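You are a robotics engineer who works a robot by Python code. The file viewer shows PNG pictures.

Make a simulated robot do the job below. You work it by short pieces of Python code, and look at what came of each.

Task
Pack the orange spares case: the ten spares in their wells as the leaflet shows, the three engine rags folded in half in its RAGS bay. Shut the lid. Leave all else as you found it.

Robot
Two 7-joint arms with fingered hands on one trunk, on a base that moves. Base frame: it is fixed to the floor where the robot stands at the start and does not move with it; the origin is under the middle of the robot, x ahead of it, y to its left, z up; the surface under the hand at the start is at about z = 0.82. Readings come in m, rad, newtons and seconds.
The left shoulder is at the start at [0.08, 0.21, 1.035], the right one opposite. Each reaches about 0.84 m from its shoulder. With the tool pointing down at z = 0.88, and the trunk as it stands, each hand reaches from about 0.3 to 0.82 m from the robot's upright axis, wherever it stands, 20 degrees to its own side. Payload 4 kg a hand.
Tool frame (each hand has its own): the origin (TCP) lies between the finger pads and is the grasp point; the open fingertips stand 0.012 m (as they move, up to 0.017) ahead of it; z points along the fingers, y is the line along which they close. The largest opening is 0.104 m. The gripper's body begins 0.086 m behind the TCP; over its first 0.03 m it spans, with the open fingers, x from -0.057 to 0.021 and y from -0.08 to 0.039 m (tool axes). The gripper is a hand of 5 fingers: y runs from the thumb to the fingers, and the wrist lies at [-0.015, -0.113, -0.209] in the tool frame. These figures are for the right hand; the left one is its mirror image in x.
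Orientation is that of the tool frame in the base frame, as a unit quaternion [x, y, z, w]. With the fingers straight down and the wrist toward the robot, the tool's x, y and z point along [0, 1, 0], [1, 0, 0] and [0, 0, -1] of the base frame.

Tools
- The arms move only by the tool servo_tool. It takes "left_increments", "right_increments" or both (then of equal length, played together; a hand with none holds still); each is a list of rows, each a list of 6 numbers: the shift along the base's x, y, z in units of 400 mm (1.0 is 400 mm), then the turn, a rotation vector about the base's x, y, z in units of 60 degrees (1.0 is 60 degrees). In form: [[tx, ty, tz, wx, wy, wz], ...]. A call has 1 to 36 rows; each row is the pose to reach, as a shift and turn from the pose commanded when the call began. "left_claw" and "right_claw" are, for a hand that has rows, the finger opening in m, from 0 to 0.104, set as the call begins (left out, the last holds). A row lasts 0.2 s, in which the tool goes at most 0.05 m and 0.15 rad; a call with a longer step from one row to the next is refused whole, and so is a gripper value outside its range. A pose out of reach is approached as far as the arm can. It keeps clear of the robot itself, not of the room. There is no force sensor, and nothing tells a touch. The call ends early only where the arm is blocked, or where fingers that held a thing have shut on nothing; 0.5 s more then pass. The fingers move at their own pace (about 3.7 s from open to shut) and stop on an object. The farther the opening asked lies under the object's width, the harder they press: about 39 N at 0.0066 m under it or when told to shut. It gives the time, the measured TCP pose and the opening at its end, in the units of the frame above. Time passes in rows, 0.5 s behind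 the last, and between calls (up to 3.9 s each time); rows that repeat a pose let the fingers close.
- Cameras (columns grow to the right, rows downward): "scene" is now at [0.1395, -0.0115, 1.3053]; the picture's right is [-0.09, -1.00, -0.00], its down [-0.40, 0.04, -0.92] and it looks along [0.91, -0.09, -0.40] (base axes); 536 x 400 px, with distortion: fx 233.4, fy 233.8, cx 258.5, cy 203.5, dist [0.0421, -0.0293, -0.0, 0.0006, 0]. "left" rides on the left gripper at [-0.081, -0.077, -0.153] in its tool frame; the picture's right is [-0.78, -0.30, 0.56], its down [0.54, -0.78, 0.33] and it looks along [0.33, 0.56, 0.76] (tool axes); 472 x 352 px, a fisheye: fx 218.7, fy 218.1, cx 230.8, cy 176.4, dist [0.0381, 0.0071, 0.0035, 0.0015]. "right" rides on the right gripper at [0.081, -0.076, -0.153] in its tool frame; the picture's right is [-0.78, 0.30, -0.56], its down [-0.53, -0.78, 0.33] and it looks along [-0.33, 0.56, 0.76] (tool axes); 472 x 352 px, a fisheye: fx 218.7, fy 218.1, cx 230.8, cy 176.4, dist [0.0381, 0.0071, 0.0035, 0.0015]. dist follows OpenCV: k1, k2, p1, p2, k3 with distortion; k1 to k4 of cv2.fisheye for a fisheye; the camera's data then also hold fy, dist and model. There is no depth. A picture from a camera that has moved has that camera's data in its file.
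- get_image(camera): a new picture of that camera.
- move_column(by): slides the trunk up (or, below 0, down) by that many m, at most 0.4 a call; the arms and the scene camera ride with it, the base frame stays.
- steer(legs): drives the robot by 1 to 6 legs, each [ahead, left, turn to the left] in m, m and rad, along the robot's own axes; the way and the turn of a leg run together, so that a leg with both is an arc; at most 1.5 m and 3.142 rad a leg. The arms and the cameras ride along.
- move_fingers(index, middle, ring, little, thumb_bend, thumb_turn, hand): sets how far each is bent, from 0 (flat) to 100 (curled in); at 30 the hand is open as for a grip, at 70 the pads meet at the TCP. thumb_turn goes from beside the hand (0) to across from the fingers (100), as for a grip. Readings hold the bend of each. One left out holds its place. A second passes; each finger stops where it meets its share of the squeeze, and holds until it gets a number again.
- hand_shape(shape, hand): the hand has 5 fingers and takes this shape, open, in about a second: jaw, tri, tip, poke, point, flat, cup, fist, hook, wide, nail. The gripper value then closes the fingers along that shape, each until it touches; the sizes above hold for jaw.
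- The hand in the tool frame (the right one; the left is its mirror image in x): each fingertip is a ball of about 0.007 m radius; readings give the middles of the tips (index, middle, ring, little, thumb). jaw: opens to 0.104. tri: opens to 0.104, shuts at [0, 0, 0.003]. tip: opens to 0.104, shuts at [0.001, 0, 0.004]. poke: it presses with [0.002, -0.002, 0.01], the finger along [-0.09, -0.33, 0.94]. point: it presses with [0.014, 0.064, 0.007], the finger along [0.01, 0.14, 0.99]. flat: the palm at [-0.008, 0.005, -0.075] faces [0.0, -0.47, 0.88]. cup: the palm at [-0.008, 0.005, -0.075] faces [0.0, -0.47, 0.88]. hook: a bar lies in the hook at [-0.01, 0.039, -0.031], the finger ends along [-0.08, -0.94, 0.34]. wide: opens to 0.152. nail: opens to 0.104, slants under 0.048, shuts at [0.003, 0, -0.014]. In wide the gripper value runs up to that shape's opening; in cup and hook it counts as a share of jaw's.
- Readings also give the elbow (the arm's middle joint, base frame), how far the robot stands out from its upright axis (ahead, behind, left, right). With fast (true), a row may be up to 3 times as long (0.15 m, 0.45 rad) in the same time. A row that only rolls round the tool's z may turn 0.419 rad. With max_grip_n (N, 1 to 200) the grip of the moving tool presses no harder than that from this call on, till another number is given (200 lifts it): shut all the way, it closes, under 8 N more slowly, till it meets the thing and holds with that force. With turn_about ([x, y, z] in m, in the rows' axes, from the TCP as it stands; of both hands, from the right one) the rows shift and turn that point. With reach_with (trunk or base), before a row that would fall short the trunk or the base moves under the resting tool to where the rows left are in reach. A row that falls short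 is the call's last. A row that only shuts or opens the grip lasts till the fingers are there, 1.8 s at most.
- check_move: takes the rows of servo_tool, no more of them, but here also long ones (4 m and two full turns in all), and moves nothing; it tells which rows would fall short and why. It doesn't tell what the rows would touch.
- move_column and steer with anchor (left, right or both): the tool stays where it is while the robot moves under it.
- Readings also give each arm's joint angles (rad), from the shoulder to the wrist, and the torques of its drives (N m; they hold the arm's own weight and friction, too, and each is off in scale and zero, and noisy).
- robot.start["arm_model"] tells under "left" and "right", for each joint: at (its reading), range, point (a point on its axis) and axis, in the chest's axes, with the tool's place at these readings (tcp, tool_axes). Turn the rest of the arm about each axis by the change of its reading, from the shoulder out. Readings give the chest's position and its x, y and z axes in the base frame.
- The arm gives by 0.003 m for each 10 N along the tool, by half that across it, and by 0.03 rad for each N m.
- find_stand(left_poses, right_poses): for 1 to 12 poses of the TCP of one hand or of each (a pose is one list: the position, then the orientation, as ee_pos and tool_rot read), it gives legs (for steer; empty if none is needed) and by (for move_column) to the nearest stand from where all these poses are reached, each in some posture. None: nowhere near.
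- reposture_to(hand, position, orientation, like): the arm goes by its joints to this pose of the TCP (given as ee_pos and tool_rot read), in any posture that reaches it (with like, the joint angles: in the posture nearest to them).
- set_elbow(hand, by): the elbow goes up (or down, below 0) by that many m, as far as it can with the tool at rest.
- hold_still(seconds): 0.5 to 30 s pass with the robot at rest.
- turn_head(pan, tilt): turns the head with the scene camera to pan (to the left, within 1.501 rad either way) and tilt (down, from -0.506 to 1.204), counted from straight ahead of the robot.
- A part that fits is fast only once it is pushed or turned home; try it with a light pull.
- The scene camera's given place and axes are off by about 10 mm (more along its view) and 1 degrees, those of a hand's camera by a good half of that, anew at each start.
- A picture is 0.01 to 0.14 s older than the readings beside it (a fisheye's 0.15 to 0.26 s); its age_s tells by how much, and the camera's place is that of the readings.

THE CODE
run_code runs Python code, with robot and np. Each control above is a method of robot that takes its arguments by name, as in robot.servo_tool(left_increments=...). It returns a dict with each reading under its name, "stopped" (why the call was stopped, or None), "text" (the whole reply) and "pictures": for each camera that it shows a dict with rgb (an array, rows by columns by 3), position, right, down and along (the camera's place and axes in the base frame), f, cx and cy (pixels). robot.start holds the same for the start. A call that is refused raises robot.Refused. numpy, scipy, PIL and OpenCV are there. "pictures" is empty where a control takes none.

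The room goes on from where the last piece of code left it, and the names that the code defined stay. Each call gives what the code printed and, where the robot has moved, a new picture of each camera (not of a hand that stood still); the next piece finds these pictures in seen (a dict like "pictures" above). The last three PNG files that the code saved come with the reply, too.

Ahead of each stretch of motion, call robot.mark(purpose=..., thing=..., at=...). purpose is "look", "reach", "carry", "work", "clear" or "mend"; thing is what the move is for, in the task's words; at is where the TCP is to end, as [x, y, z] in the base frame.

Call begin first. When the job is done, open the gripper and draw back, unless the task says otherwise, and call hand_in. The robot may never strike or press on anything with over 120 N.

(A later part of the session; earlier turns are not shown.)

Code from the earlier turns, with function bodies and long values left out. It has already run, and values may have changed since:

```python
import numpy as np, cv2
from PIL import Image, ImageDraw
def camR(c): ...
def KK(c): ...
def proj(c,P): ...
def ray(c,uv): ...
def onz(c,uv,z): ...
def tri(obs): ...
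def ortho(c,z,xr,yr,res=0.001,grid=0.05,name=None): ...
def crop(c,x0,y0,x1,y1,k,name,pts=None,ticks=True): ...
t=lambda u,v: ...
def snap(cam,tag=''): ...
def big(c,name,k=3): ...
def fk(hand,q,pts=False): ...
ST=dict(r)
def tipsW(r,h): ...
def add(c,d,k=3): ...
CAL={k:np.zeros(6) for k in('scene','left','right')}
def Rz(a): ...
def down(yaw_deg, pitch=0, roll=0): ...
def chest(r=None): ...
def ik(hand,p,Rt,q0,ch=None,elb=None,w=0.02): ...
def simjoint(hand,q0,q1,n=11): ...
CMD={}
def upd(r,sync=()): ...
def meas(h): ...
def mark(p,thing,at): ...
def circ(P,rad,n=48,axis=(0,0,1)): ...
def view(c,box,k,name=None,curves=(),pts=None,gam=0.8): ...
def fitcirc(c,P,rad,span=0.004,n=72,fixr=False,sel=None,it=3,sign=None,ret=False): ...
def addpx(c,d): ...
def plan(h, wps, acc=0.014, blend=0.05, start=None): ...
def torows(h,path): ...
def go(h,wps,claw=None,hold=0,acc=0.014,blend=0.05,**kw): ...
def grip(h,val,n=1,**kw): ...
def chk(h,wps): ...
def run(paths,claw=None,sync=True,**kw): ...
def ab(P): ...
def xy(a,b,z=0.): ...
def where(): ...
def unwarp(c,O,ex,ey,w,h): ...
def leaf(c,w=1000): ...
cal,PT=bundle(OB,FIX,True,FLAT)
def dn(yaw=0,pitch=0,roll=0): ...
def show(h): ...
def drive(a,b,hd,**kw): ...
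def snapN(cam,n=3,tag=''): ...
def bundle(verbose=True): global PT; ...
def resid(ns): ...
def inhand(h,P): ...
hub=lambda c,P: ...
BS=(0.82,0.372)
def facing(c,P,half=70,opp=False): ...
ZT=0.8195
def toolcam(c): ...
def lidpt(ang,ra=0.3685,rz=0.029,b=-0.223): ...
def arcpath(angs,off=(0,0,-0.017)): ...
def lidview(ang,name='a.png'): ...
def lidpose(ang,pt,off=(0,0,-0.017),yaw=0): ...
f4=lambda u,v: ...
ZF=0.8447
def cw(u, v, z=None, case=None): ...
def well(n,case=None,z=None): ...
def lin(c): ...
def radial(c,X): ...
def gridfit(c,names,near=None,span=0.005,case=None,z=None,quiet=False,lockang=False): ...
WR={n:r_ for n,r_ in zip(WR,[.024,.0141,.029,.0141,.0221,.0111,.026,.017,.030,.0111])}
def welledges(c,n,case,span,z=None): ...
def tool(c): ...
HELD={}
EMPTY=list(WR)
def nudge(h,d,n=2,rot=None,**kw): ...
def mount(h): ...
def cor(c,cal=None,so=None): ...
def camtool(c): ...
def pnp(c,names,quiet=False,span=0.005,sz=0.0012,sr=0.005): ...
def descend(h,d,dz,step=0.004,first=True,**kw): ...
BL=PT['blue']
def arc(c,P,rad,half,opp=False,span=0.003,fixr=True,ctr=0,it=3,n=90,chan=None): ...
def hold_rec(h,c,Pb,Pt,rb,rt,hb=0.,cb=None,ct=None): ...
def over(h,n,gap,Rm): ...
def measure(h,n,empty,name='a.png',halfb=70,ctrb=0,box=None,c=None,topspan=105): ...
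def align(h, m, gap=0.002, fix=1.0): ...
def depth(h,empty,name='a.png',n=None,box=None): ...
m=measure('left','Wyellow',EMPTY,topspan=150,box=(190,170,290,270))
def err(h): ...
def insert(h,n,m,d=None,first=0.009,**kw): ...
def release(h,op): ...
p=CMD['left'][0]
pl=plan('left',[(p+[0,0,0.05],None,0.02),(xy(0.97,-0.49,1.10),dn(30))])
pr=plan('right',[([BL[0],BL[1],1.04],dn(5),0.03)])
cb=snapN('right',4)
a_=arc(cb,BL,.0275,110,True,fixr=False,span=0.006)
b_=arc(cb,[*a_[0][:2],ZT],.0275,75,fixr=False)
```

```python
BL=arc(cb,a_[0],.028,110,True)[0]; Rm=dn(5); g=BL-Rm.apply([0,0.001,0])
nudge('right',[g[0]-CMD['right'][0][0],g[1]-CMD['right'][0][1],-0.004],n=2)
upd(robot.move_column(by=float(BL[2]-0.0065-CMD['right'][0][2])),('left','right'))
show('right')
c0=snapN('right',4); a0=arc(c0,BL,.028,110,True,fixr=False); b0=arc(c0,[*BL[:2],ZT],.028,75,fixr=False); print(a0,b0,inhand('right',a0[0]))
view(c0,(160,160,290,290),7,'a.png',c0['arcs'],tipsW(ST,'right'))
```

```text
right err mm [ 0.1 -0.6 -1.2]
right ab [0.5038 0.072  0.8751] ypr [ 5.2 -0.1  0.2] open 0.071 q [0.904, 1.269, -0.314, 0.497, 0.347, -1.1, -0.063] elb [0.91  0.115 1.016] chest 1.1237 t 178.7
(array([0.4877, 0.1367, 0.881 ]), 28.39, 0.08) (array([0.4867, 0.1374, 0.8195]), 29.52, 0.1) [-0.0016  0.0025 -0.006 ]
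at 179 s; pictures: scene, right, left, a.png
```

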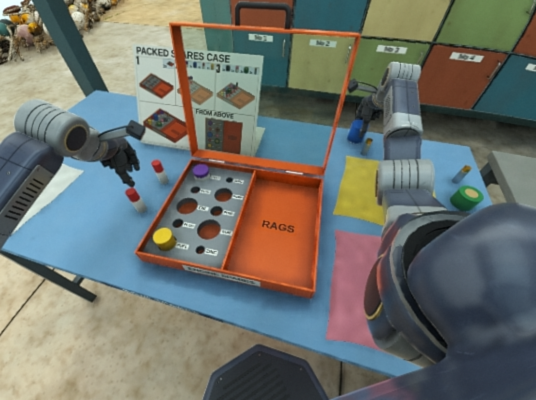

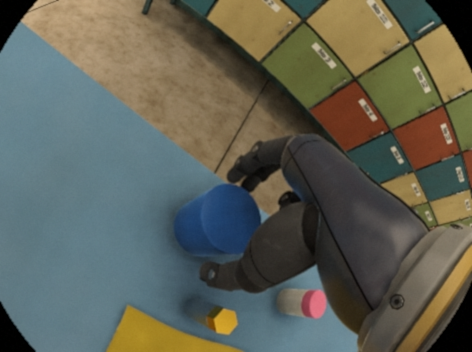

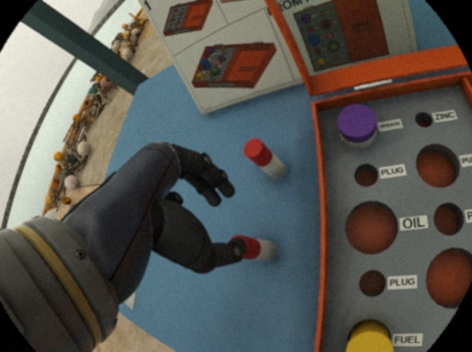

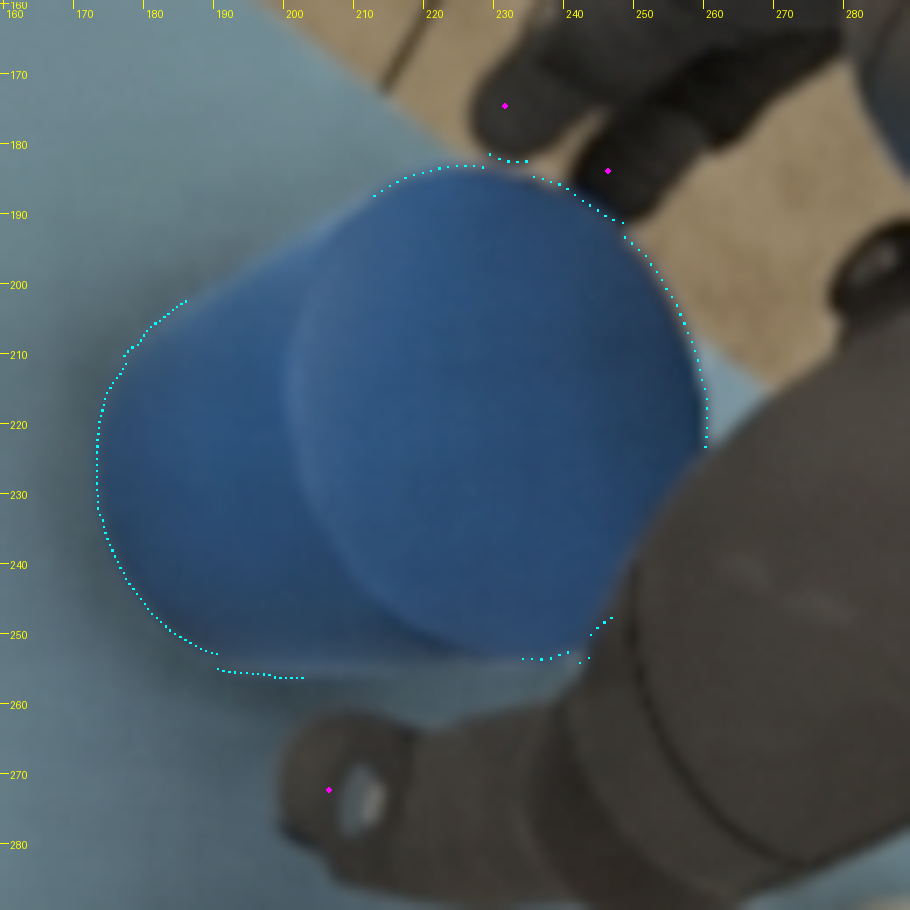

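```python
def close(h,top,yoff=0.001,F=12,dz=0):
    p,Rm=CMD[h]; o=Rm.inv().apply(top-p); d=Rm.apply([o[0],o[1]-yoff,0]); d[2]=dz
    run({h:[(p+d,Rm)]*7},{h:0.0},max_grip_n=F); show(h); print(ST[h+'_fingertips'][:2],ST[h+'_fingertips'][4]); PZ[h]=CMD[h][0][2]
PZ={}
close('right',a0[0])
c1=snapN('right',4); BC=[-1,-0.6,1]
for c in(cb,c0,c1):
    c['arcs']=[]; print(arc(c,a0[0],.028,110,True,chan=BC),arc(c,a0[0],.028,110,True,chan=BC,fixr=False),'\n   ',arc(c,[*BL[:2],ZT],.028,75,chan=BC),arc(c,[*BL[:2],ZT],.028,75,chan=BC,fixr=False))
view(c1,(160,160,290,290),7,'a.png',c1['arcs'][::2],tipsW(ST,'right'))
```

```text
right err mm [-0.4 -0.1 -1.1]
right ab [0.5018 0.0733 0.874 ] ypr [ 5.2 -0.3  0.2] open 0.047 q [0.902, 1.279, -0.312, 0.473, 0.349, -1.087, -0.072] elb [0.909 0.114 1.019] chest 1.1237 t 180.5
[[0.0081, 0.0289, 0.004], [-0.0085, 0.0257, 0.0042]] [0.0001, -0.0362, 0.0029]
(array([0.4886, 0.1361, 0.881 ]), 28.0, 0.41) (array([0.4891, 0.1359, 0.881 ]), 28.47, 0.1) 
    (array([0.4889, 0.1358, 0.8195]), 28.0, 0.15) (array([0.4887, 0.136 , 0.8195]), 28.2, 0.15)
(array([0.487 , 0.1373, 0.881 ]), 28.0, 0.3) (array([0.4878, 0.1368, 0.881 ]), 28.84, 0.12) 
    (array([0.4881, 0.1361, 0.8195]), 28.0, 0.15) (array([0.4877, 0.1365, 0.8195]), 28.47, 0.08)
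(array([0.4889, 0.1365, 0.881 ]), 28.0, 0.22) (array([0.4892, 0.136 , 0.881 ]), 28.29, 0.3) 
    (array([0.4892, 0.1356, 0.8195]), 28.0, 0.12) (array([0.4889, 0.1358, 0.8195]), 28.24, 0.08)
at 180 s; pictures: scene, right, a.png
```

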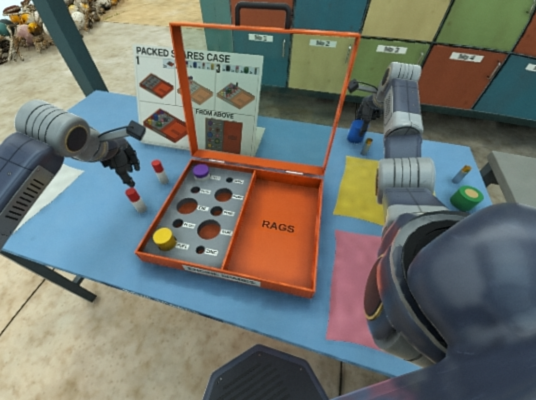

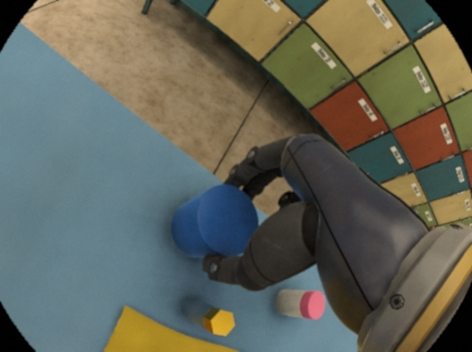

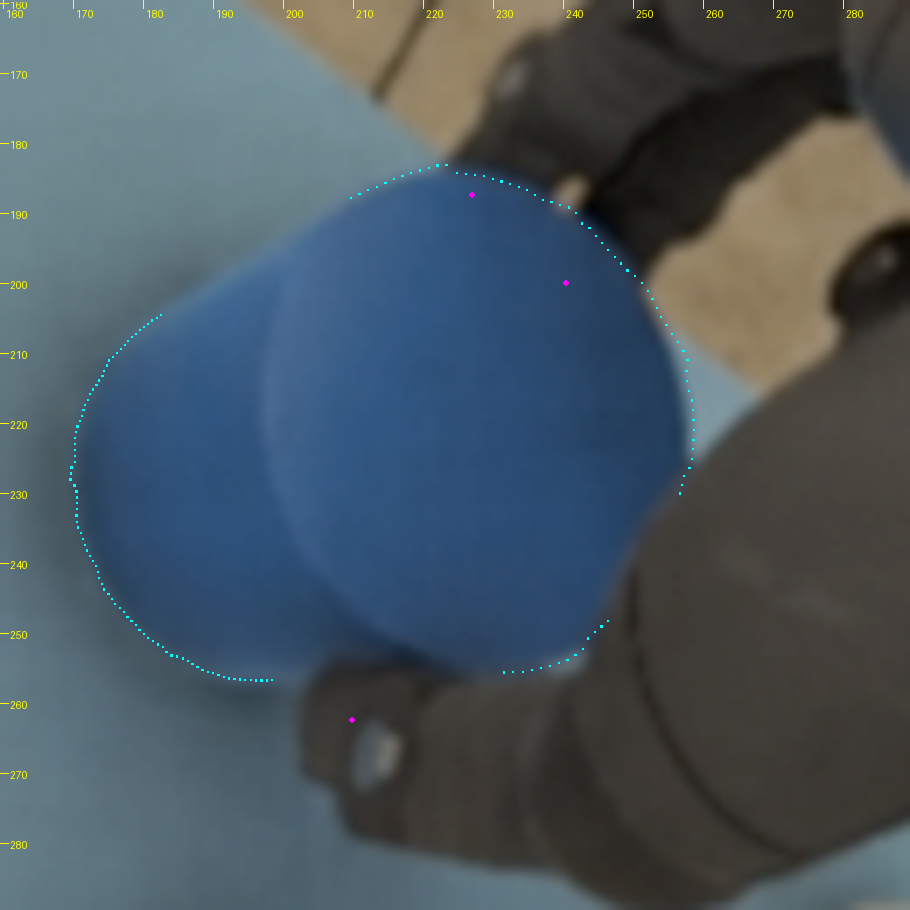

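```python
hold_rec('right',c1,arc(c1,[*BL[:2],ZT],.0282,75,chan=BC)[0],arc(c1,a0[0],.0283,110,True,chan=BC)[0],.0282,.0283,0,BC,BC)
def insert(h,n,m,d=None,first=0.009,**kw):
    d=m['d'] if d is None else d
    descend(h,d,-first,0.003,sync=False); e=err(h); print('err',e.round(1))
    c=depth(h,EMPTY,n=n,**kw); p,Rm=camtool(c); H=HELD[h]; z=(p+Rm.apply(H['b']))[2]-H['hb']-ZF
    t_=arc(c,p+Rm.apply(H['t']),H['rt'],105,True,chan=H['ct'])[0]; slip=np.linalg.norm(Rm.inv().apply(t_-p)-H['t'])
    if e[2]>1.6 or z>-0.0035 or slip>0.002: print('NOT FREE',z,slip); return False
    descend(h,[0,0],PZ[h]+0.0022-CMD[h][0][2],0.004,first=False,sync=False); print('err',err(h).round(1)); depth(h,EMPTY,n=n,**kw); return True
Rm=dn(58)
mark('carry','blue oil filter into the OIL well',over('right','Wblue',-0.022,Rm))
upd(robot.move_column(by=0.16),('left','right'))
w=[(xy(0.53,0.15,1.04),dn(5)),(xy(0.66,0.18,1.04),dn(5)),(xy(0.92,0.10,1.02),dn(15)),(over('right','Wblue',0.06,Rm),Rm),(over('right','Wblue',0.004,Rm),Rm,0.015)]
chk('right',w)
go('right',w,hold=1,blend=0.04)
show('right')
m=measure('right','Wblue',EMPTY)
```

```text
in hand: foot [ 1.7  0.  54.2] top [ 1.6 -0.6 -7.3]
every row is in reach
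right fingertips at the last pose, as now bent (base frame): [[0.997, -0.27, 0.901], [0.982, -0.26, 0.901], [0.98, -0.226, 0.97], [0.969, -0.221, 0.976], [1.016, -0.208, 0.902]]
right err mm [ 1.5 -0.1  1.9]
right ab [ 0.9623 -0.3674  0.9048] ypr [57.7  0.2  0.3] open 0.0448 q [0.339, 0.564, -0.934, 1.491, 0.199, -1.222, 0.429] elb [1.046 0.025 1.023] chest 1.2834 t 189.6
pnp {'plug2': 60, 'zinc1': 25, 'black': 47, 'pink': 65, 'green': 62, 'zinc2': 34} tcp shift [ 0.4  0.2 -1. ] tilt mrad [ 0.4  0.4 -0.7] sd z,rx,ry [0.2 2.9 0.9] dr 0.12 med 0.11
foot res 0.22 free r 27.02 [1.3 0.3 0. ] in hand [ 0.3 -0.4 54.2] top 0.3 [ 2.4 -0.5 -7.3]
TO WELL mm (xy) [-0.72 -1.17 -4.47] lean deg [ 1.6 -0.6]
at 190 s; pictures: scene, right, left, a.png
```

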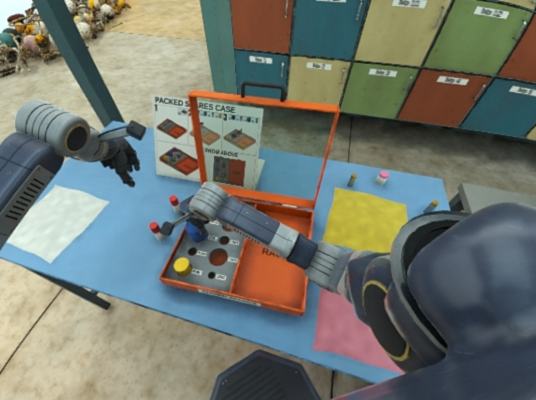

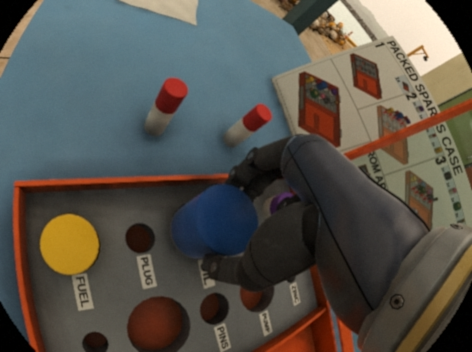

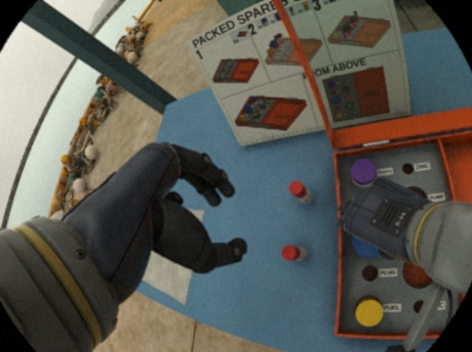

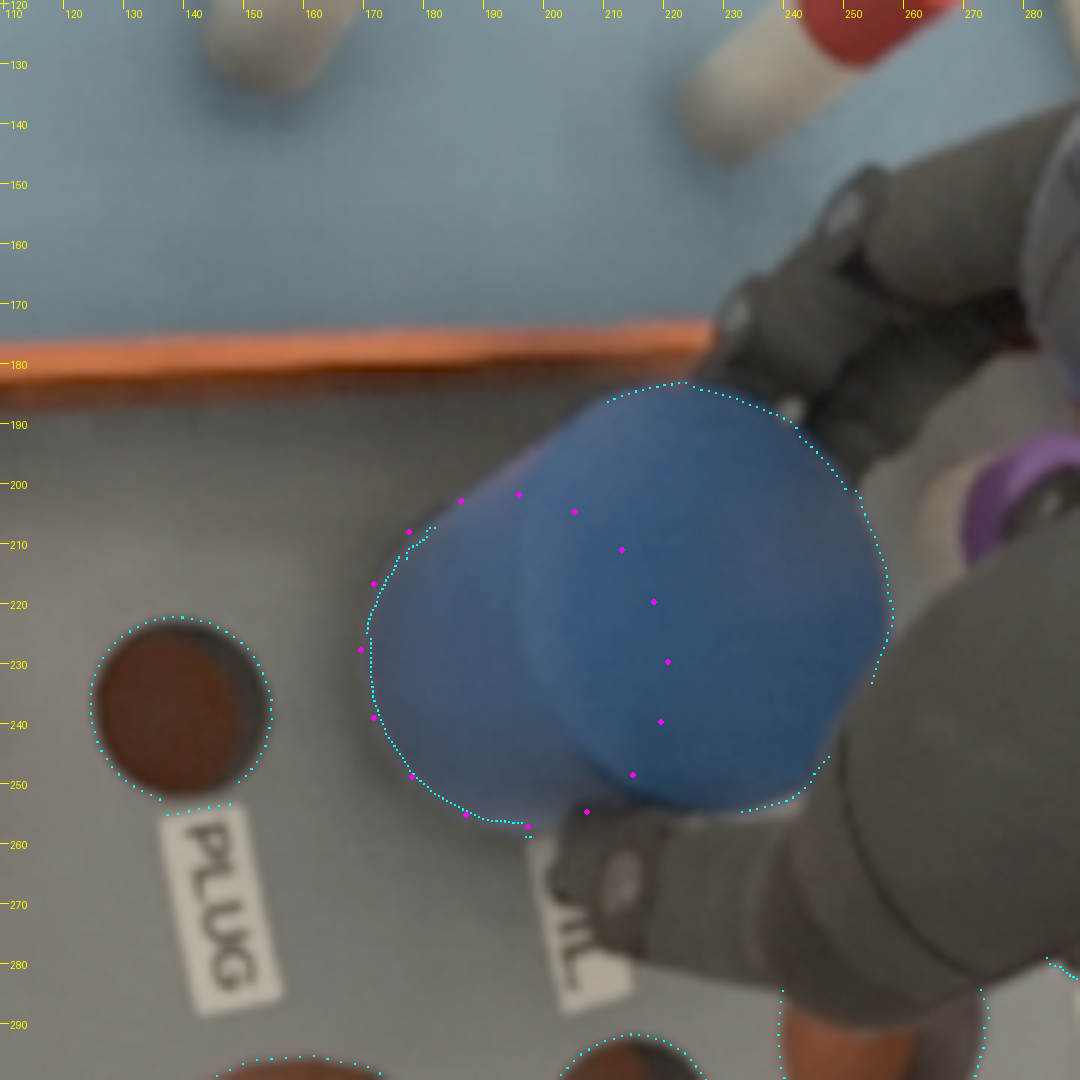

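```python
print(ST['right_fingertips'])
def stretch(c,box,k,curves=(),lo=None,hi=None,pts=None):
    a=c['rgb'].astype(float); sub=a[box[1]:box[3],box[0]:box[2]]; lo=np.percentile(sub,2) if lo is None else lo; hi=np.percentile(sub,97) if hi is None else hi
    d=dict(c); d['rgb']=(255*np.clip((a-lo)/(hi-lo),0,1)).astype('uint8'); return np.array(view(d,box,k,None,curves,pts,gam=0.8))
mm=snapN('right',10); mm['fixpose']=m['fixpose']
def pred(c,h):
    p,Rm=camtool(c);H=HELD[h]; return [circ(p+Rm.apply(H['b']),H['rb'],40),circ(p+Rm.apply(H['t']),H['rt'],40)]
Image.fromarray(np.hstack([stretch(c,(160,175,265,270),7,pred(c,'right')) for c in (c1,mm)])).save('a.png')
p,Rm=camtool(mm)
for ch in (BC,[-1,0,1],[-1,-1,1.6],None):
    for fx in(True,False):
        q=arc(mm,p+Rm.apply(HELD['right']['b']),.028,72,chan=ch,fixr=fx); print(ch,fx,(Rm.inv().apply(q[0]-p)*1000).round(1),q[1:])
```

```text
[[0.0089, 0.0276, 0.0041], [-0.0089, 0.0246, 0.003], [-0.0247, -0.004, -0.0652], [-0.037, -0.0048, -0.0703], [0.0001, -0.0362, 0.0029]]
[-1, -0.6, 1] True [ 0.3 -0.6 54.2] (28.0, 0.17)
[-1, -0.6, 1] False [ 1.4 -1.6 54.2] (26.74, 0.12)
[-1, 0, 1] True [ 0.5 -0.7 54.2] (28.0, 0.09)
[-1, 0, 1] False [ 0.6 -0.8 54.2] (27.86, 0.09)
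[-1, -1, 1.6] True [ 0.4 -0.7 54.2] (28.0, 0.17)
[-1, -1, 1.6] False [ 1.  -1.1 54.2] (27.42, 0.09)
None True [ 0.7 -0.5 54.2] (28.0, 0.17)
None False [-0.3  0.  54.2] (28.94, 0.16)
at 190 s; pictures: a.png
```

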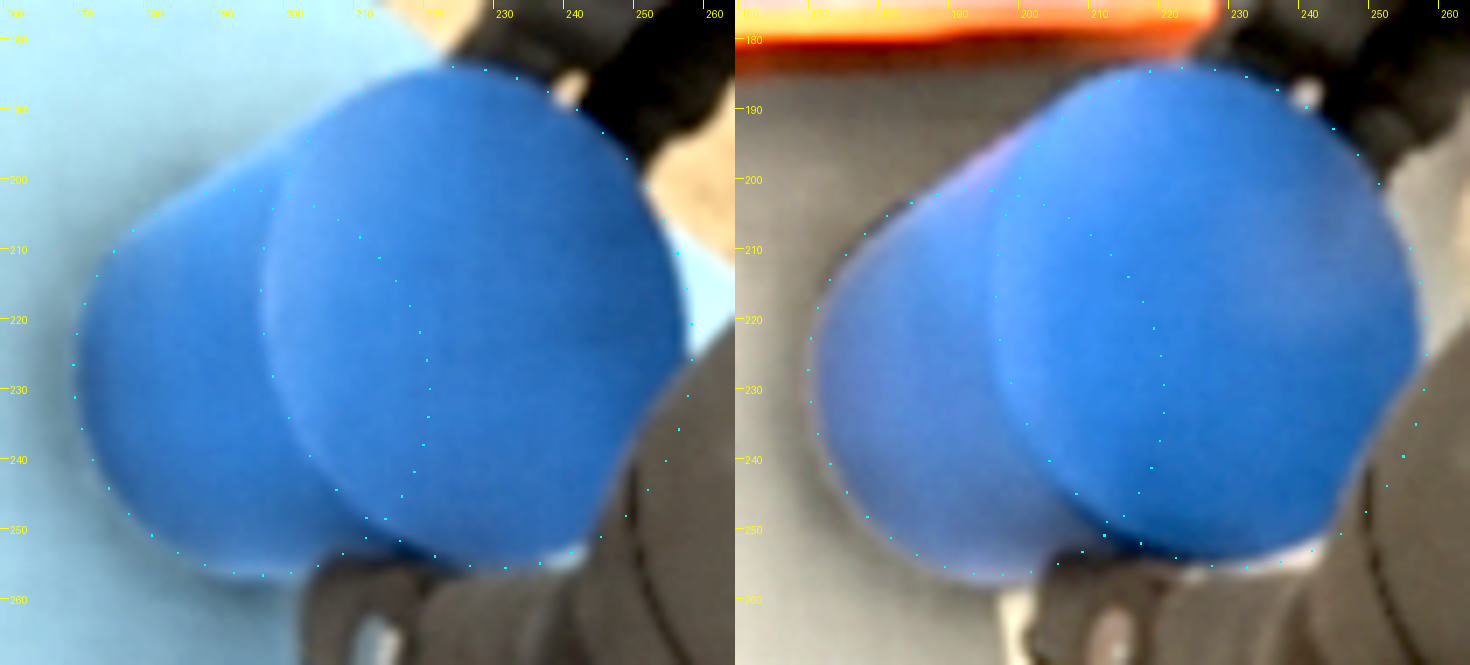

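```python
HELD['right']['cb']=[-1,0,1]; HELD['right']['rb']=0.0279
m=measure('right','Wblue',EMPTY,c=mm,name=None)
align('right',m,0.002,0.8)
m=measure('right','Wblue',EMPTY,name='b.png',c=snapN('right',8))
if np.linalg.norm(m['d'][:2])<0.0016: ok=insert('right','Wblue',m)
show('right')
```

```text
pnp {'plug2': 60, 'zinc1': 25, 'black': 47, 'pink': 65, 'green': 62, 'zinc2': 34} tcp shift [ 0.4  0.2 -1. ] tilt mrad [ 0.4  0.3 -0.7] sd z,rx,ry [0.2 2.9 0.9] dr 0.13 med 0.11
foot res 0.09 free r 27.84 [0.1 0.  0. ] in hand [ 0.6 -0.8 54.2] top 0.25 [ 2.5 -0.5 -7.3]
TO WELL mm (xy) [-1.15 -1.38 -4.46] lean deg [ 1.2 -0.8]
right err mm [-0.3  0.4 -0. ]
pnp {'plug2': 61, 'zinc1': 27, 'black': 48, 'pink': 65, 'green': 60, 'zinc2': 32} tcp shift [ 0.2  0.1 -1. ] tilt mrad [-0.3  1.1  0.5] sd z,rx,ry [0.2 2.9 0.9] dr 0.13 med 0.12
foot res 0.1 free r 28.15 [-0.3 -0.1  0. ] in hand [ 0.4 -0.8 54.2] top 0.22 [ 2.6 -0.6 -7.3]
TO WELL mm (xy) [ 0.73 -0.7  -2.05] lean deg [ 0.7 -0.2]
err [-0.4 -0.3 -0.2]
pnp {'plug2': 60, 'zinc1': 32, 'black': 50, 'pink': 63, 'green': 57, 'zinc2': 27} tcp shift [0.1 0.1 0.1] tilt mrad [0.4 0.2 0. ] sd z,rx,ry [0.2 2.7 0.8] dr 0.13 med 0.11
foot z rel foam mm -6.3
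top in hand [ 1.9 -0.8 -7.3] was [ 2.5 -0.5 -7.3] top to well [-0.3 -0.1 55.3]
err [-0.9 -0.5  2.8]
pnp {'plug1': 17, 'plug2': 59, 'zinc1': 41, 'black': 50, 'pink': 63, 'green': 52, 'zinc2': 11} tcp shift [-0.1  0.4 -1.1] tilt mrad [2.  1.2 1.5] sd z,rx,ry [0.1 1.4 0.8] dr 0.11 med 0.12
foot z rel foam mm -21.5
top in hand [ 2.8 -0.7 -7.3] was [ 2.5 -0.5 -7.3] top to well [-0.2 -0.6 40.1]
right ab [ 0.9595 -0.3687  0.879 ] ypr [57.7  0.3  1.2] open 0.0454 q [0.344, 0.529, -0.932, 1.428, 0.194, -1.131, 0.412] elb [1.053 0.03  1.018] chest 1.2835 t 193.1
at 193 s; pictures: scene, right, b.png, a.png
```

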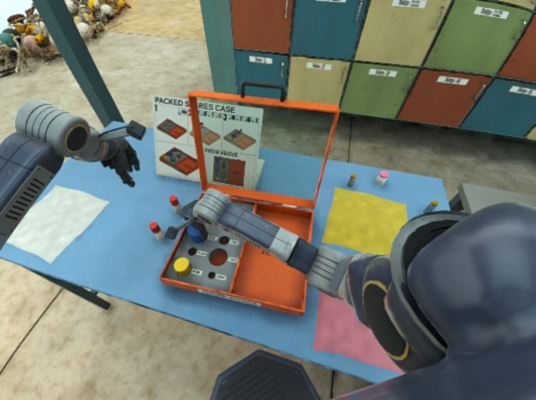

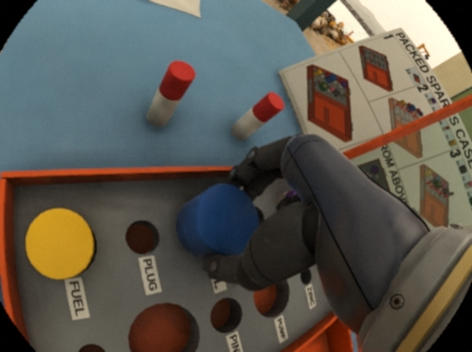

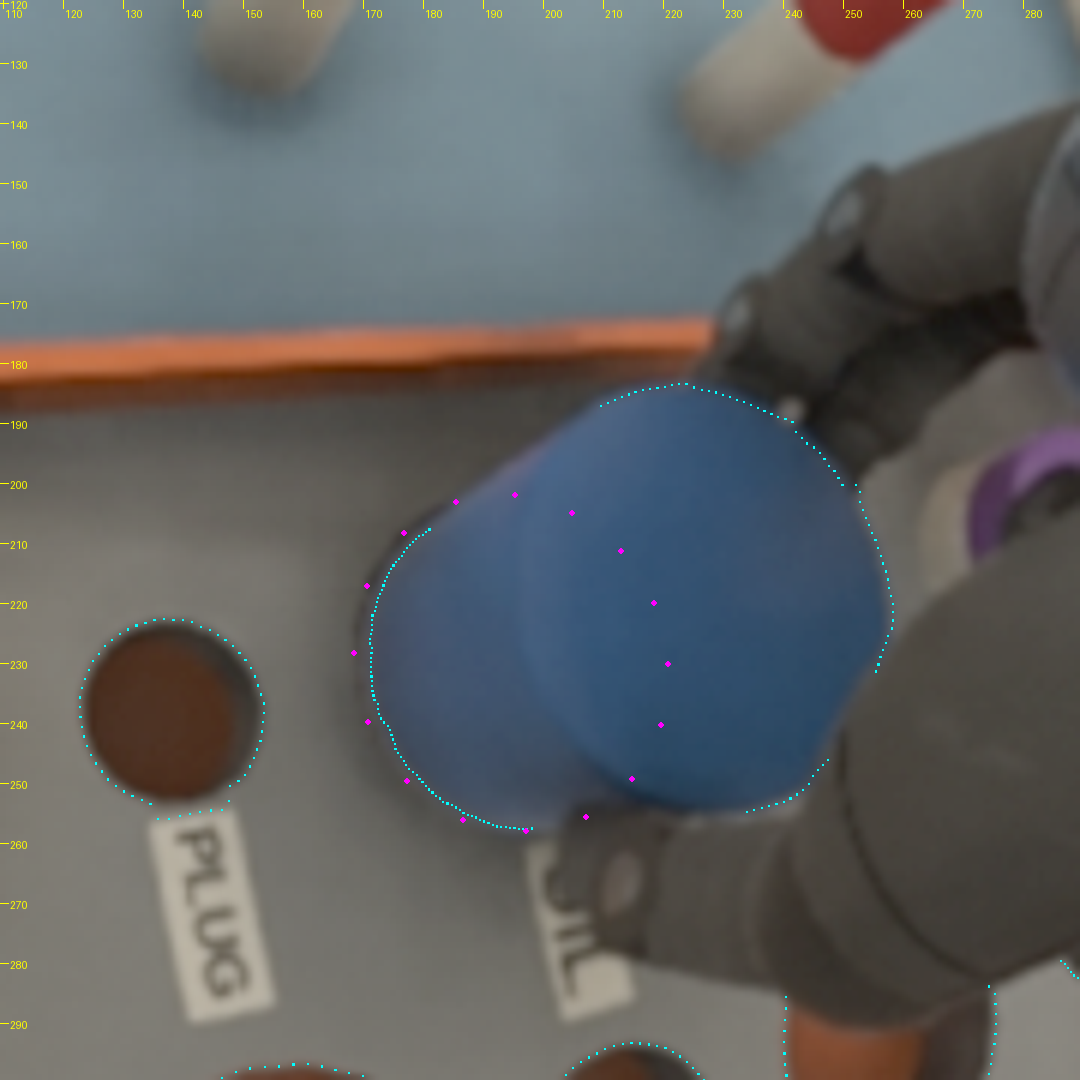

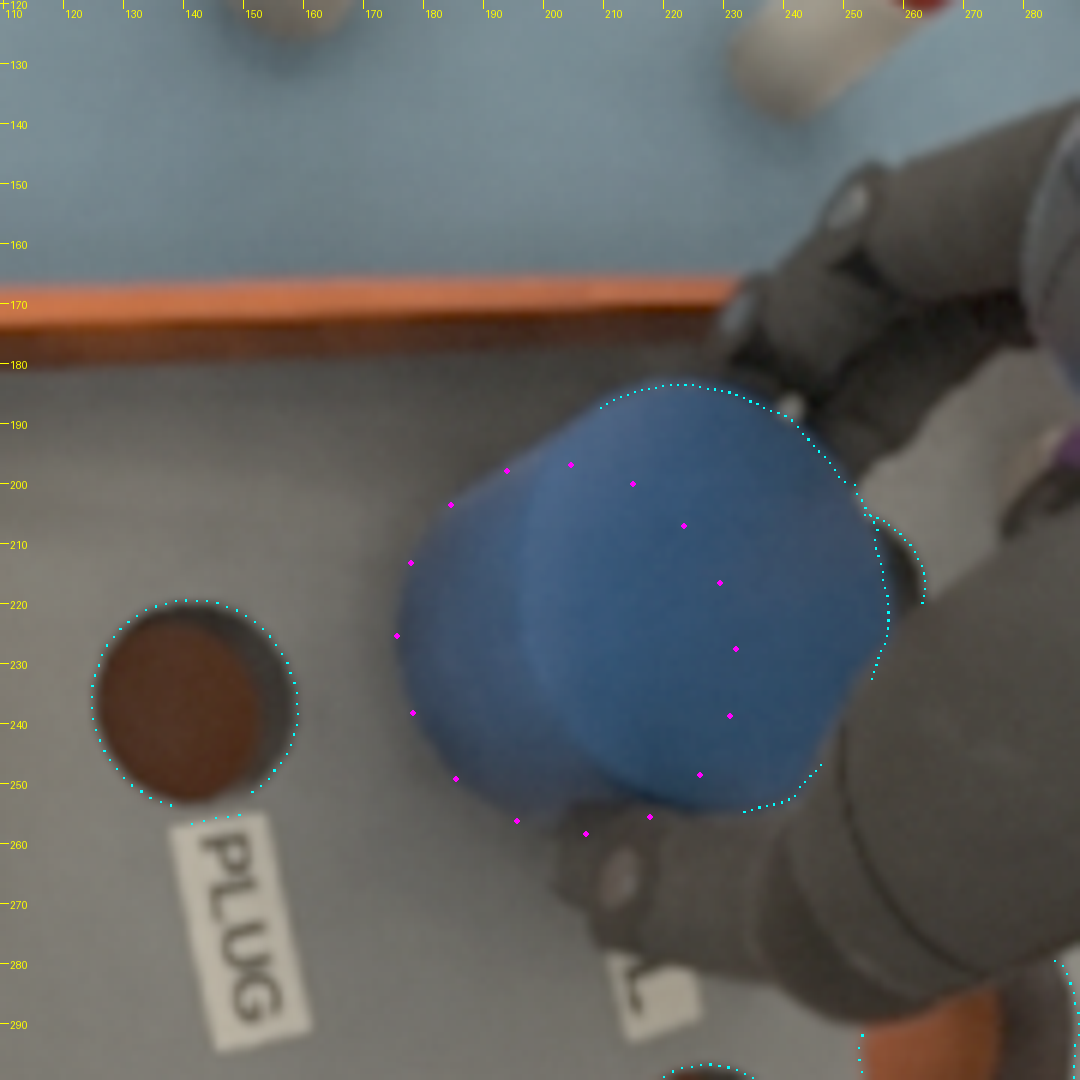

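```python
EMPTY.remove('Wblue')
mark('clear','blue oil filter',well('Wblue',z=0.95))
release('right',0.063)
p=CMD['right'][0]
cl=snapN('left',3); RC=[1,-0.8,-0.8]
for n in('red1','red2'):
    q=arc(cl,PT[n],.013,180,True,span=0.005,chan=RC); print(n,PT[n],q); PT[n]=q[0]
P2=PT['red2']; Bk=xy(*BS,0.857)
mark('reach','red plug (left hand), pump impeller (right hand)',P2+[0,0,-0.006])
pr=plan('right',[(p+[0,0,0.06],None,0.02),(xy(0.92,0.05,0.99),dn(10)),(Bk+[0,0,0.09],dn(-38)),(Bk+[0,0,0.045],None,0.015)])
pl=plan('left',[(P2+[0,0,0.09],dn(30),0.025),(P2+[0,0,0.04],None,0.015)])
pl=[CMD['left']]*(len(pr)-len(pl)-1)+pl
run({'right':pr+[pr[-1]],'left':pl},{'right':0.064})
show('right');show('left')
ch=snapN('left',4); a_=arc(ch,P2,.013,110,True,fixr=False,span=0.005,chan=RC); b_=arc(ch,[*a_[0][:2],ZT],.013,75,fixr=False,chan=[1,0.5,0]); print(P2,a_,b_)
view(ch,(190,160,310,280),8,'a.png',ch['arcs'],tipsW(ST,'left'))
```

```text
red1 [ 1.049  -0.3665  0.8944] (array([ 1.0492, -0.3688,  0.8944]), 13.0, 0.24)
red2 [ 0.935  -0.3769  0.8945] (array([ 0.934 , -0.3789,  0.8945]), 13.0, 0.28)
right err mm [-0.4  0.6  0.6]
left err mm [0.1 0.7 1.3]
right ab [0.8197 0.3726 0.9026] ypr [-37.7   0.1  -0.2] open 0.064 q [1.557, 0.344, -0.051, 1.564, 0.054, -1.26, -0.059] elb [1.129 0.133 0.995] chest 1.2837 t 200.8
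left ab [ 0.8782 -0.4943  0.9358] ypr [29.8  0.   0.3] open 0.0406 q [-0.08, 1.225, -1.255, 0.567, 0.838, -0.845, 0.476] elb [ 1.284 -0.418  1.176] chest 1.2837 t 200.8
[ 0.934  -0.3789  0.8945] (array([ 0.9345, -0.3797,  0.8945]), 13.02, 0.11) (array([ 0.9339, -0.3784,  0.8195]), 12.44, 0.21)
at 201 s; pictures: scene, right, left, a.png
```

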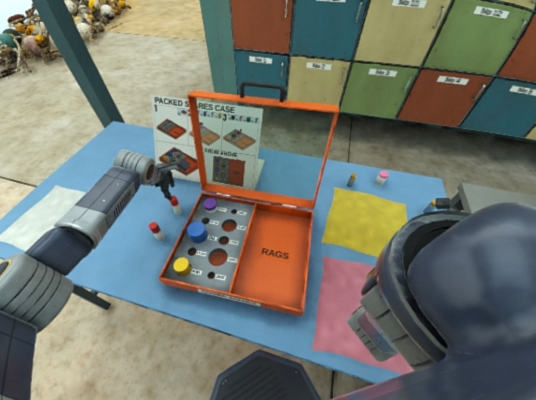

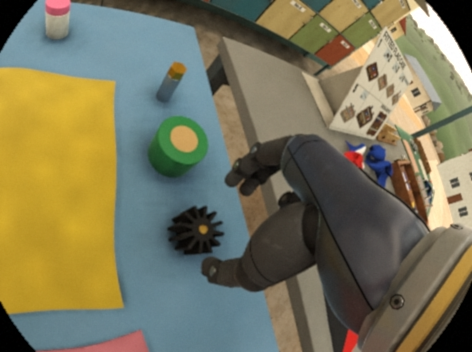

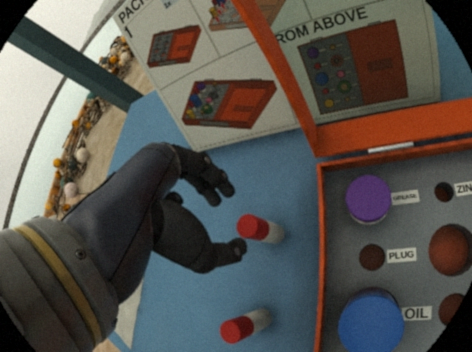

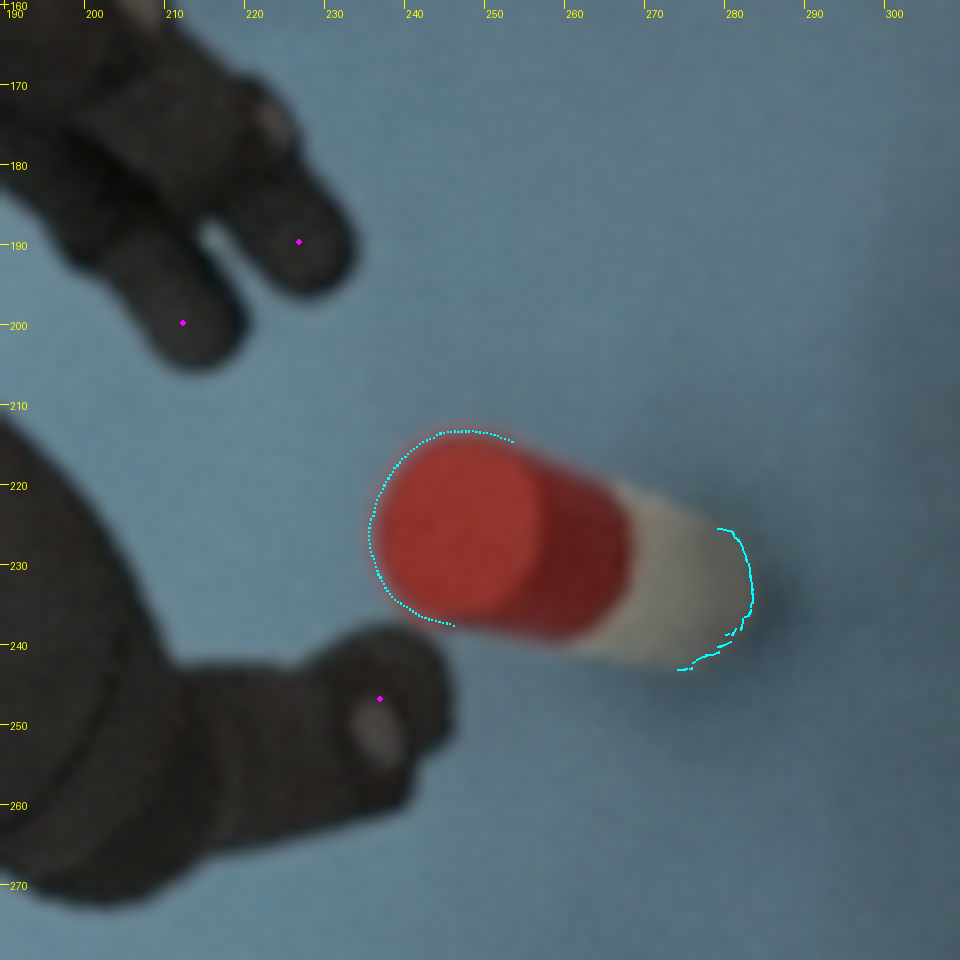

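```python
def pick(h,top,below,rt,ct,claw=None,yoff=0.001,Rm=None,F=12,half=110):
    Rm=Rm or CMD[h][1]; g=top-Rm.apply([0,yoff,0])+[0,0,-below]
    go(h,[(g+[0,0,0.02],Rm,0.015),(g,None,0.008)],blend=0.01,hold=1,claw=claw)
    c0=snapN(h,4); a0=arc(c0,top,rt,half,True,chan=ct); print('top in hand before closing',(inhand(h,a0[0])*1000).round(1),a0[1:])
    close(h,a0[0],yoff,F); c1=snapN(h,4); return c0,c1,a0[0]
chk('left',[(P2+[0,0,-0.007],dn(30))])
c0,c1,T=pick('left',arc(ch,a_[0],.013,110,True,chan=RC)[0],0.006,.013,RC,Rm=dn(30),yoff=0.001)
FC=[1,0,-1]
for c in(ch,c0,c1):
    c['arcs']=[]; print(arc(c,T,.013,110,True,chan=RC),arc(c,T,.013,110,True,chan=RC,fixr=False),'\n   ',arc(c,[*T[:2],ZT],.013,75,chan=FC),arc(c,[*T[:2],ZT],.013,75,chan=FC,fixr=False))
Image.fromarray(np.hstack([stretch(c,(195,180,285,265),8,c['arcs'][::2]) for c in (c0,c1)])).save('a.png')
```

```text
every row is in reach
left fingertips at the last pose, as now bent (base frame): [[0.907, -0.388, 0.884], [0.918, -0.403, 0.884], [0.955, -0.395, 0.943], [0.963, -0.403, 0.95], [0.956, -0.362, 0.885]]
left err mm [ 0.  -0.2  0.2]
top in hand before closing [-0.5 -1.1 -5.8] (13.0, 0.15)
left err mm [ 0.1 -0.4  0.5]
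left ab [ 0.8809 -0.4946  0.8892] ypr [29.8  0.   0.3] open 0.0179 q [-0.131, 1.162, -1.237, 0.45, 0.827, -0.735, 0.443] elb [ 1.28  -0.403  1.159] chest 1.2837 t 204.1
[[-0.008, 0.0151, 0.0046], [0.0083, 0.0145, 0.0041]] [0.0012, -0.0192, 0.0035]
(array([ 0.9345, -0.3797,  0.8945]), 13.0, 0.09) (array([ 0.9345, -0.3797,  0.8945]), 13.06, 0.09) 
    (array([ 0.9346, -0.3784,  0.8195]), 13.0, 0.26) (array([ 0.9346, -0.3783,  0.8195]), 12.96, 0.28)
(array([ 0.9359, -0.3783,  0.8945]), 13.0, 0.14) (array([ 0.9358, -0.3781,  0.8945]), 13.16, 0.11) 
    (array([ 0.936 , -0.3769,  0.8195]), 13.0, 0.48) (array([ 0.9359, -0.3745,  0.8195]), 10.95, 0.28)
(array([ 0.9366, -0.3803,  0.8945]), 13.0, 0.11) (array([ 0.9365, -0.3802,  0.8945]), 13.13, 0.11) 
    (array([ 0.9369, -0.3785,  0.8195]), 13.0, 0.36) (array([ 0.9376, -0.3761,  0.8195]), 11.55, 0.33)
at 204 s; pictures: scene, left, a.png
```

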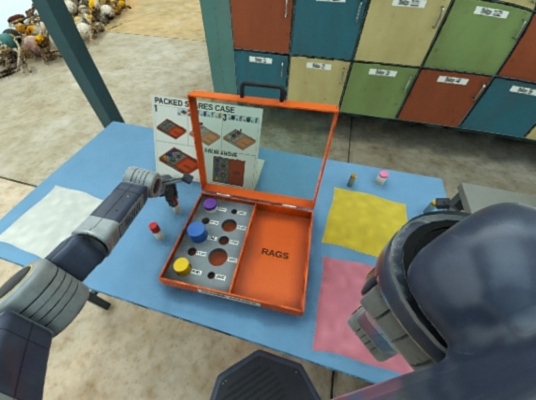

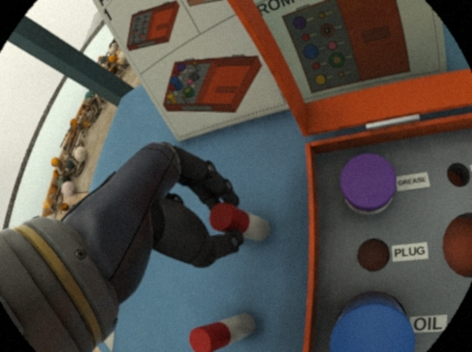

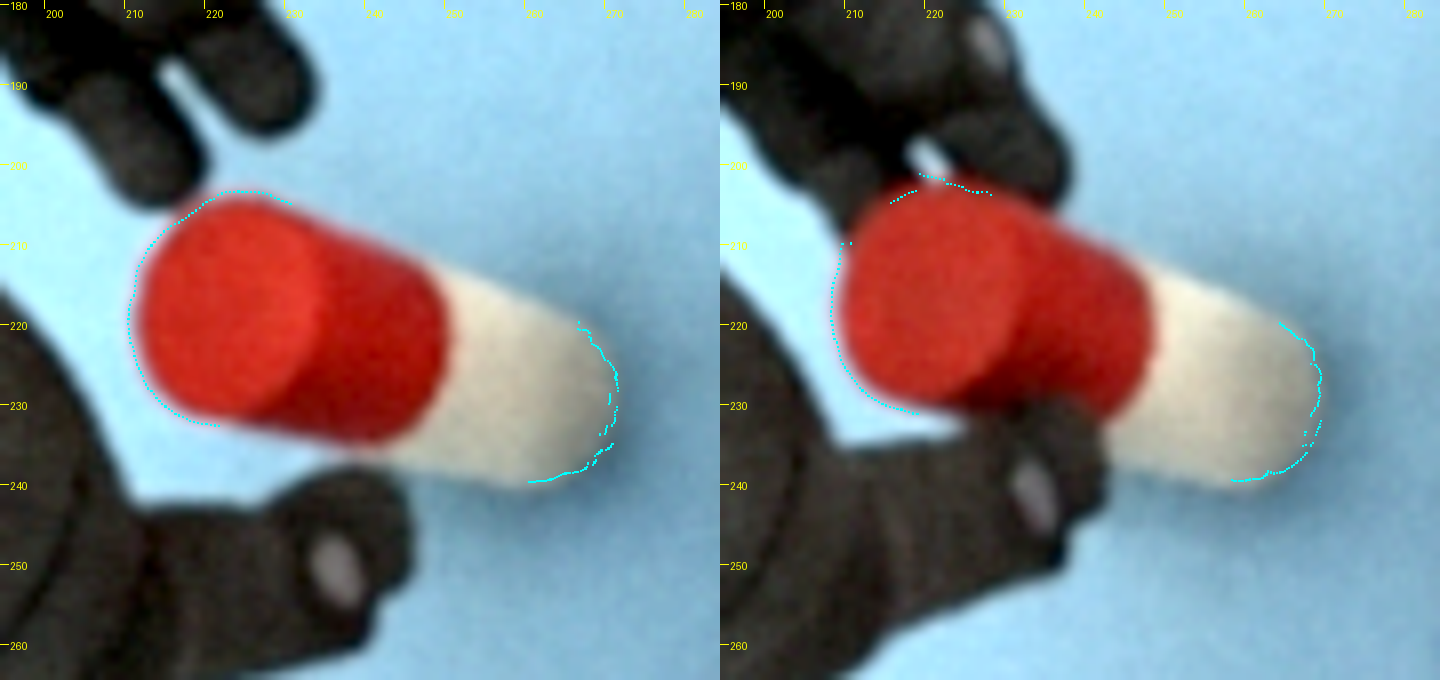

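```python
T2=np.array([T[0],T[1],0.8957])
hold_rec('left',c1,arc(c1,[*T[:2],ZT-0.001],.013,75,chan=FC)[0],arc(c1,T2,.013,110,True,chan=RC)[0],.013,.013,-0.001,None,RC)
Rm=dn(38)
mark('carry','red plug into the rear PLUG well',over('left','Wplug1',-0.022,Rm))
go('left',[(CMD['left'][0]+[0,0,0.085],None,0.03),(over('left','Wplug1',0.06,Rm),Rm),(over('left','Wplug1',0.004,Rm),Rm,0.015)],hold=1,blend=0.03)
show('left')
m=measure('left','Wplug1',EMPTY,c=snapN('left',8),name=None,topspan=110)
Image.fromarray(stretch(m,(195,170,315,280),8,m['arcs'],pts=circ(well('Wplug1'),WR['Wplug1'],16))).save('a.png')
```

```text
in hand: foot [ 0.7  0.1 70.7] top [ 1.   0.5 -6.5]
left err mm [-0.4  0.6 -0.5]
left ab [ 0.9027 -0.3704  0.9179] ypr [38.3  0.3 -0.1] open 0.0173 q [-0.105, 1.115, -1.368, 0.967, 0.511, -1.112, 1.098] elb [ 1.29  -0.406  1.149] chest 1.2842 t 206.9
pnp {'plug2': 61, 'zinc1': 55, 'black': 77, 'pink': 64, 'green': 41} tcp shift [-1.2 -1.2  1.3] tilt mrad [-0.5 -4.7  0.4] sd z,rx,ry [0.2 2.8 1.7] dr 0.12 med 0.1
foot res 0.15 free r 12.51 [-0.1  0.6  0. ] in hand [ 1.3 -1.1 70.7] top 0.22 [ 1.1  0.2 -6.5]
TO WELL mm (xy) [ 0.74  0.34 -4.96] lean deg [-0.7 -0.5]
at 207 s; pictures: scene, left, a.png
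```

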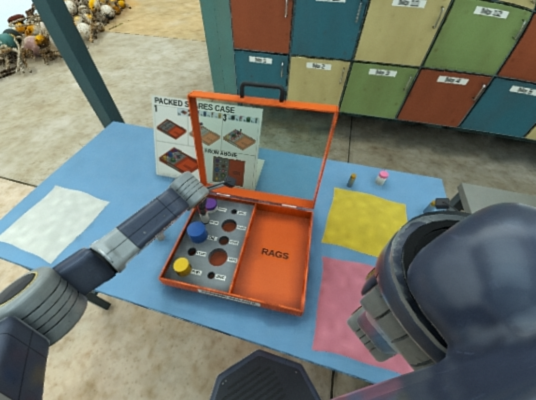

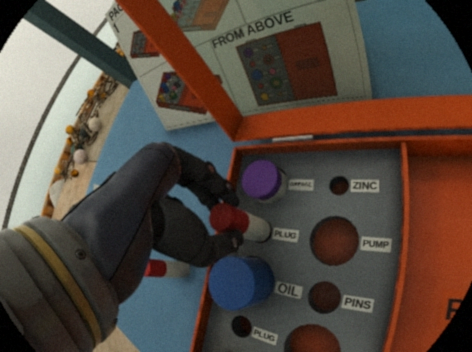

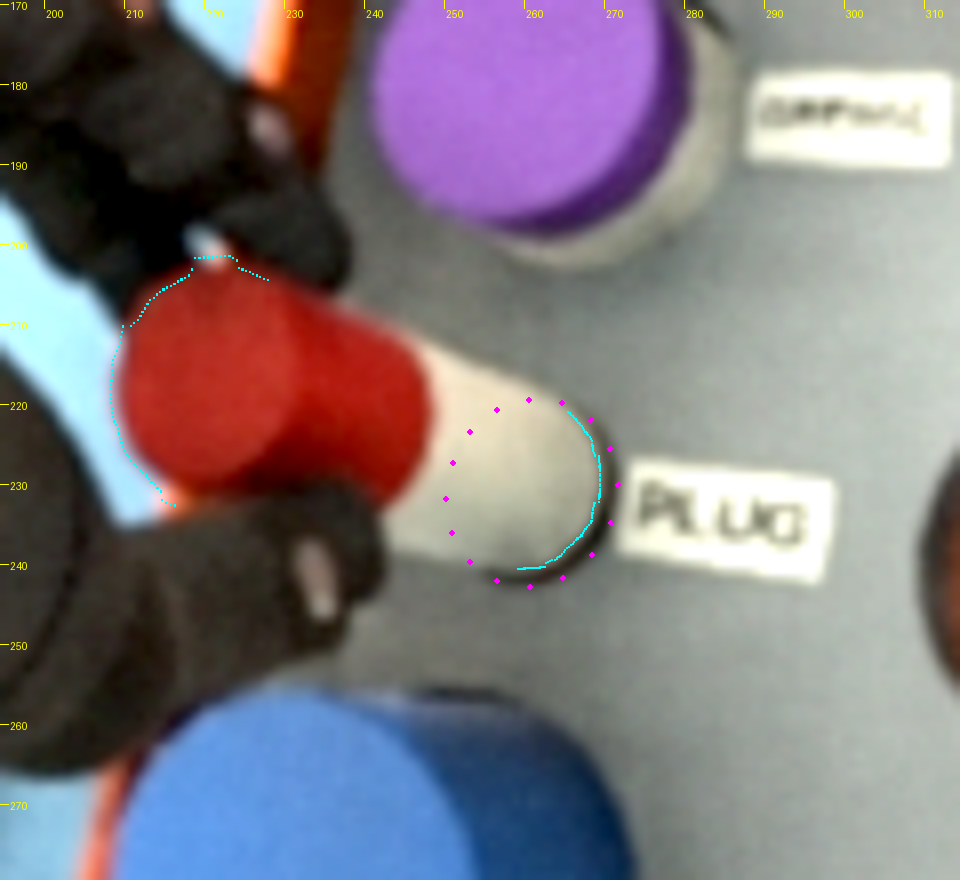

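```python
def seat(h,n,m,fix=0.7,tol=0.0016,topspan=105,N=8,**kw):
    align(h,m,0.002,fix)
    m=measure(h,n,EMPTY,name='b.png',c=snapN(h,N),topspan=topspan,**kw)
    ok=False
    if np.linalg.norm(m['d'][:2])<tol: ok=insert(h,n,m)
    show(h); return ok,m
ok,m=seat('left','Wplug1',m,fix=0.5)
```

```text
left err mm [ 0.8 -0.4  0.5]
pnp {'plug2': 61, 'zinc1': 56, 'black': 77, 'pink': 64, 'green': 41} tcp shift [-1.8 -1.   0.6] tilt mrad [-0.6 -9.   1.6] sd z,rx,ry [0.2 2.8 1.7] dr 0.12 med 0.08
foot res 0.11 free r 12.06 [-0.3  1.2  0. ] in hand [ 1.6 -0.6 70.7] top 0.17 [ 1.2  0.  -6.5]
TO WELL mm (xy) [-0.29  0.81 -1.65] lean deg [-0.3  0.2]
err [-0.  -0.   0.1]
pnp {'plug2': 61, 'zinc1': 54, 'black': 79, 'pink': 64, 'green': 37} tcp shift [-1.7 -0.8  0.2] tilt mrad [ 0.1 -2.9  0.4] sd z,rx,ry [0.2 2.7 1.6] dr 0.13 med 0.1
foot z rel foam mm -7.7
top in hand [ 1.4 -0.  -6.5] was [ 1.1  0.2 -6.5] top to well [-0.1  0.2 68.5]
err [-0.3 -0.3  2.3]
pnp {'plug2': 60, 'zinc1': 56, 'black': 78, 'pink': 65, 'green': 32} tcp shift [-1.6 -1.1 -0.6] tilt mrad [-1.3 -2.9  0.8] sd z,rx,ry [0.2 2.7 1.6] dr 0.13 med 0.1
foot z rel foam mm -21.2
top in hand [ 0.9 -0.3 -6.5] was [ 1.1  0.2 -6.5] top to well [-0.4  0.3 55. ]
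left ab [ 0.9042 -0.3698  0.8937] ypr [38.4  0.9 -0.3] open 0.0176 q [-0.112, 1.084, -1.4, 0.929, 0.485, -1.051, 1.131] elb [ 1.291 -0.401  1.141] chest 1.2843 t 210.0
at 210 s; pictures: scene, left, b.png, a.png
```

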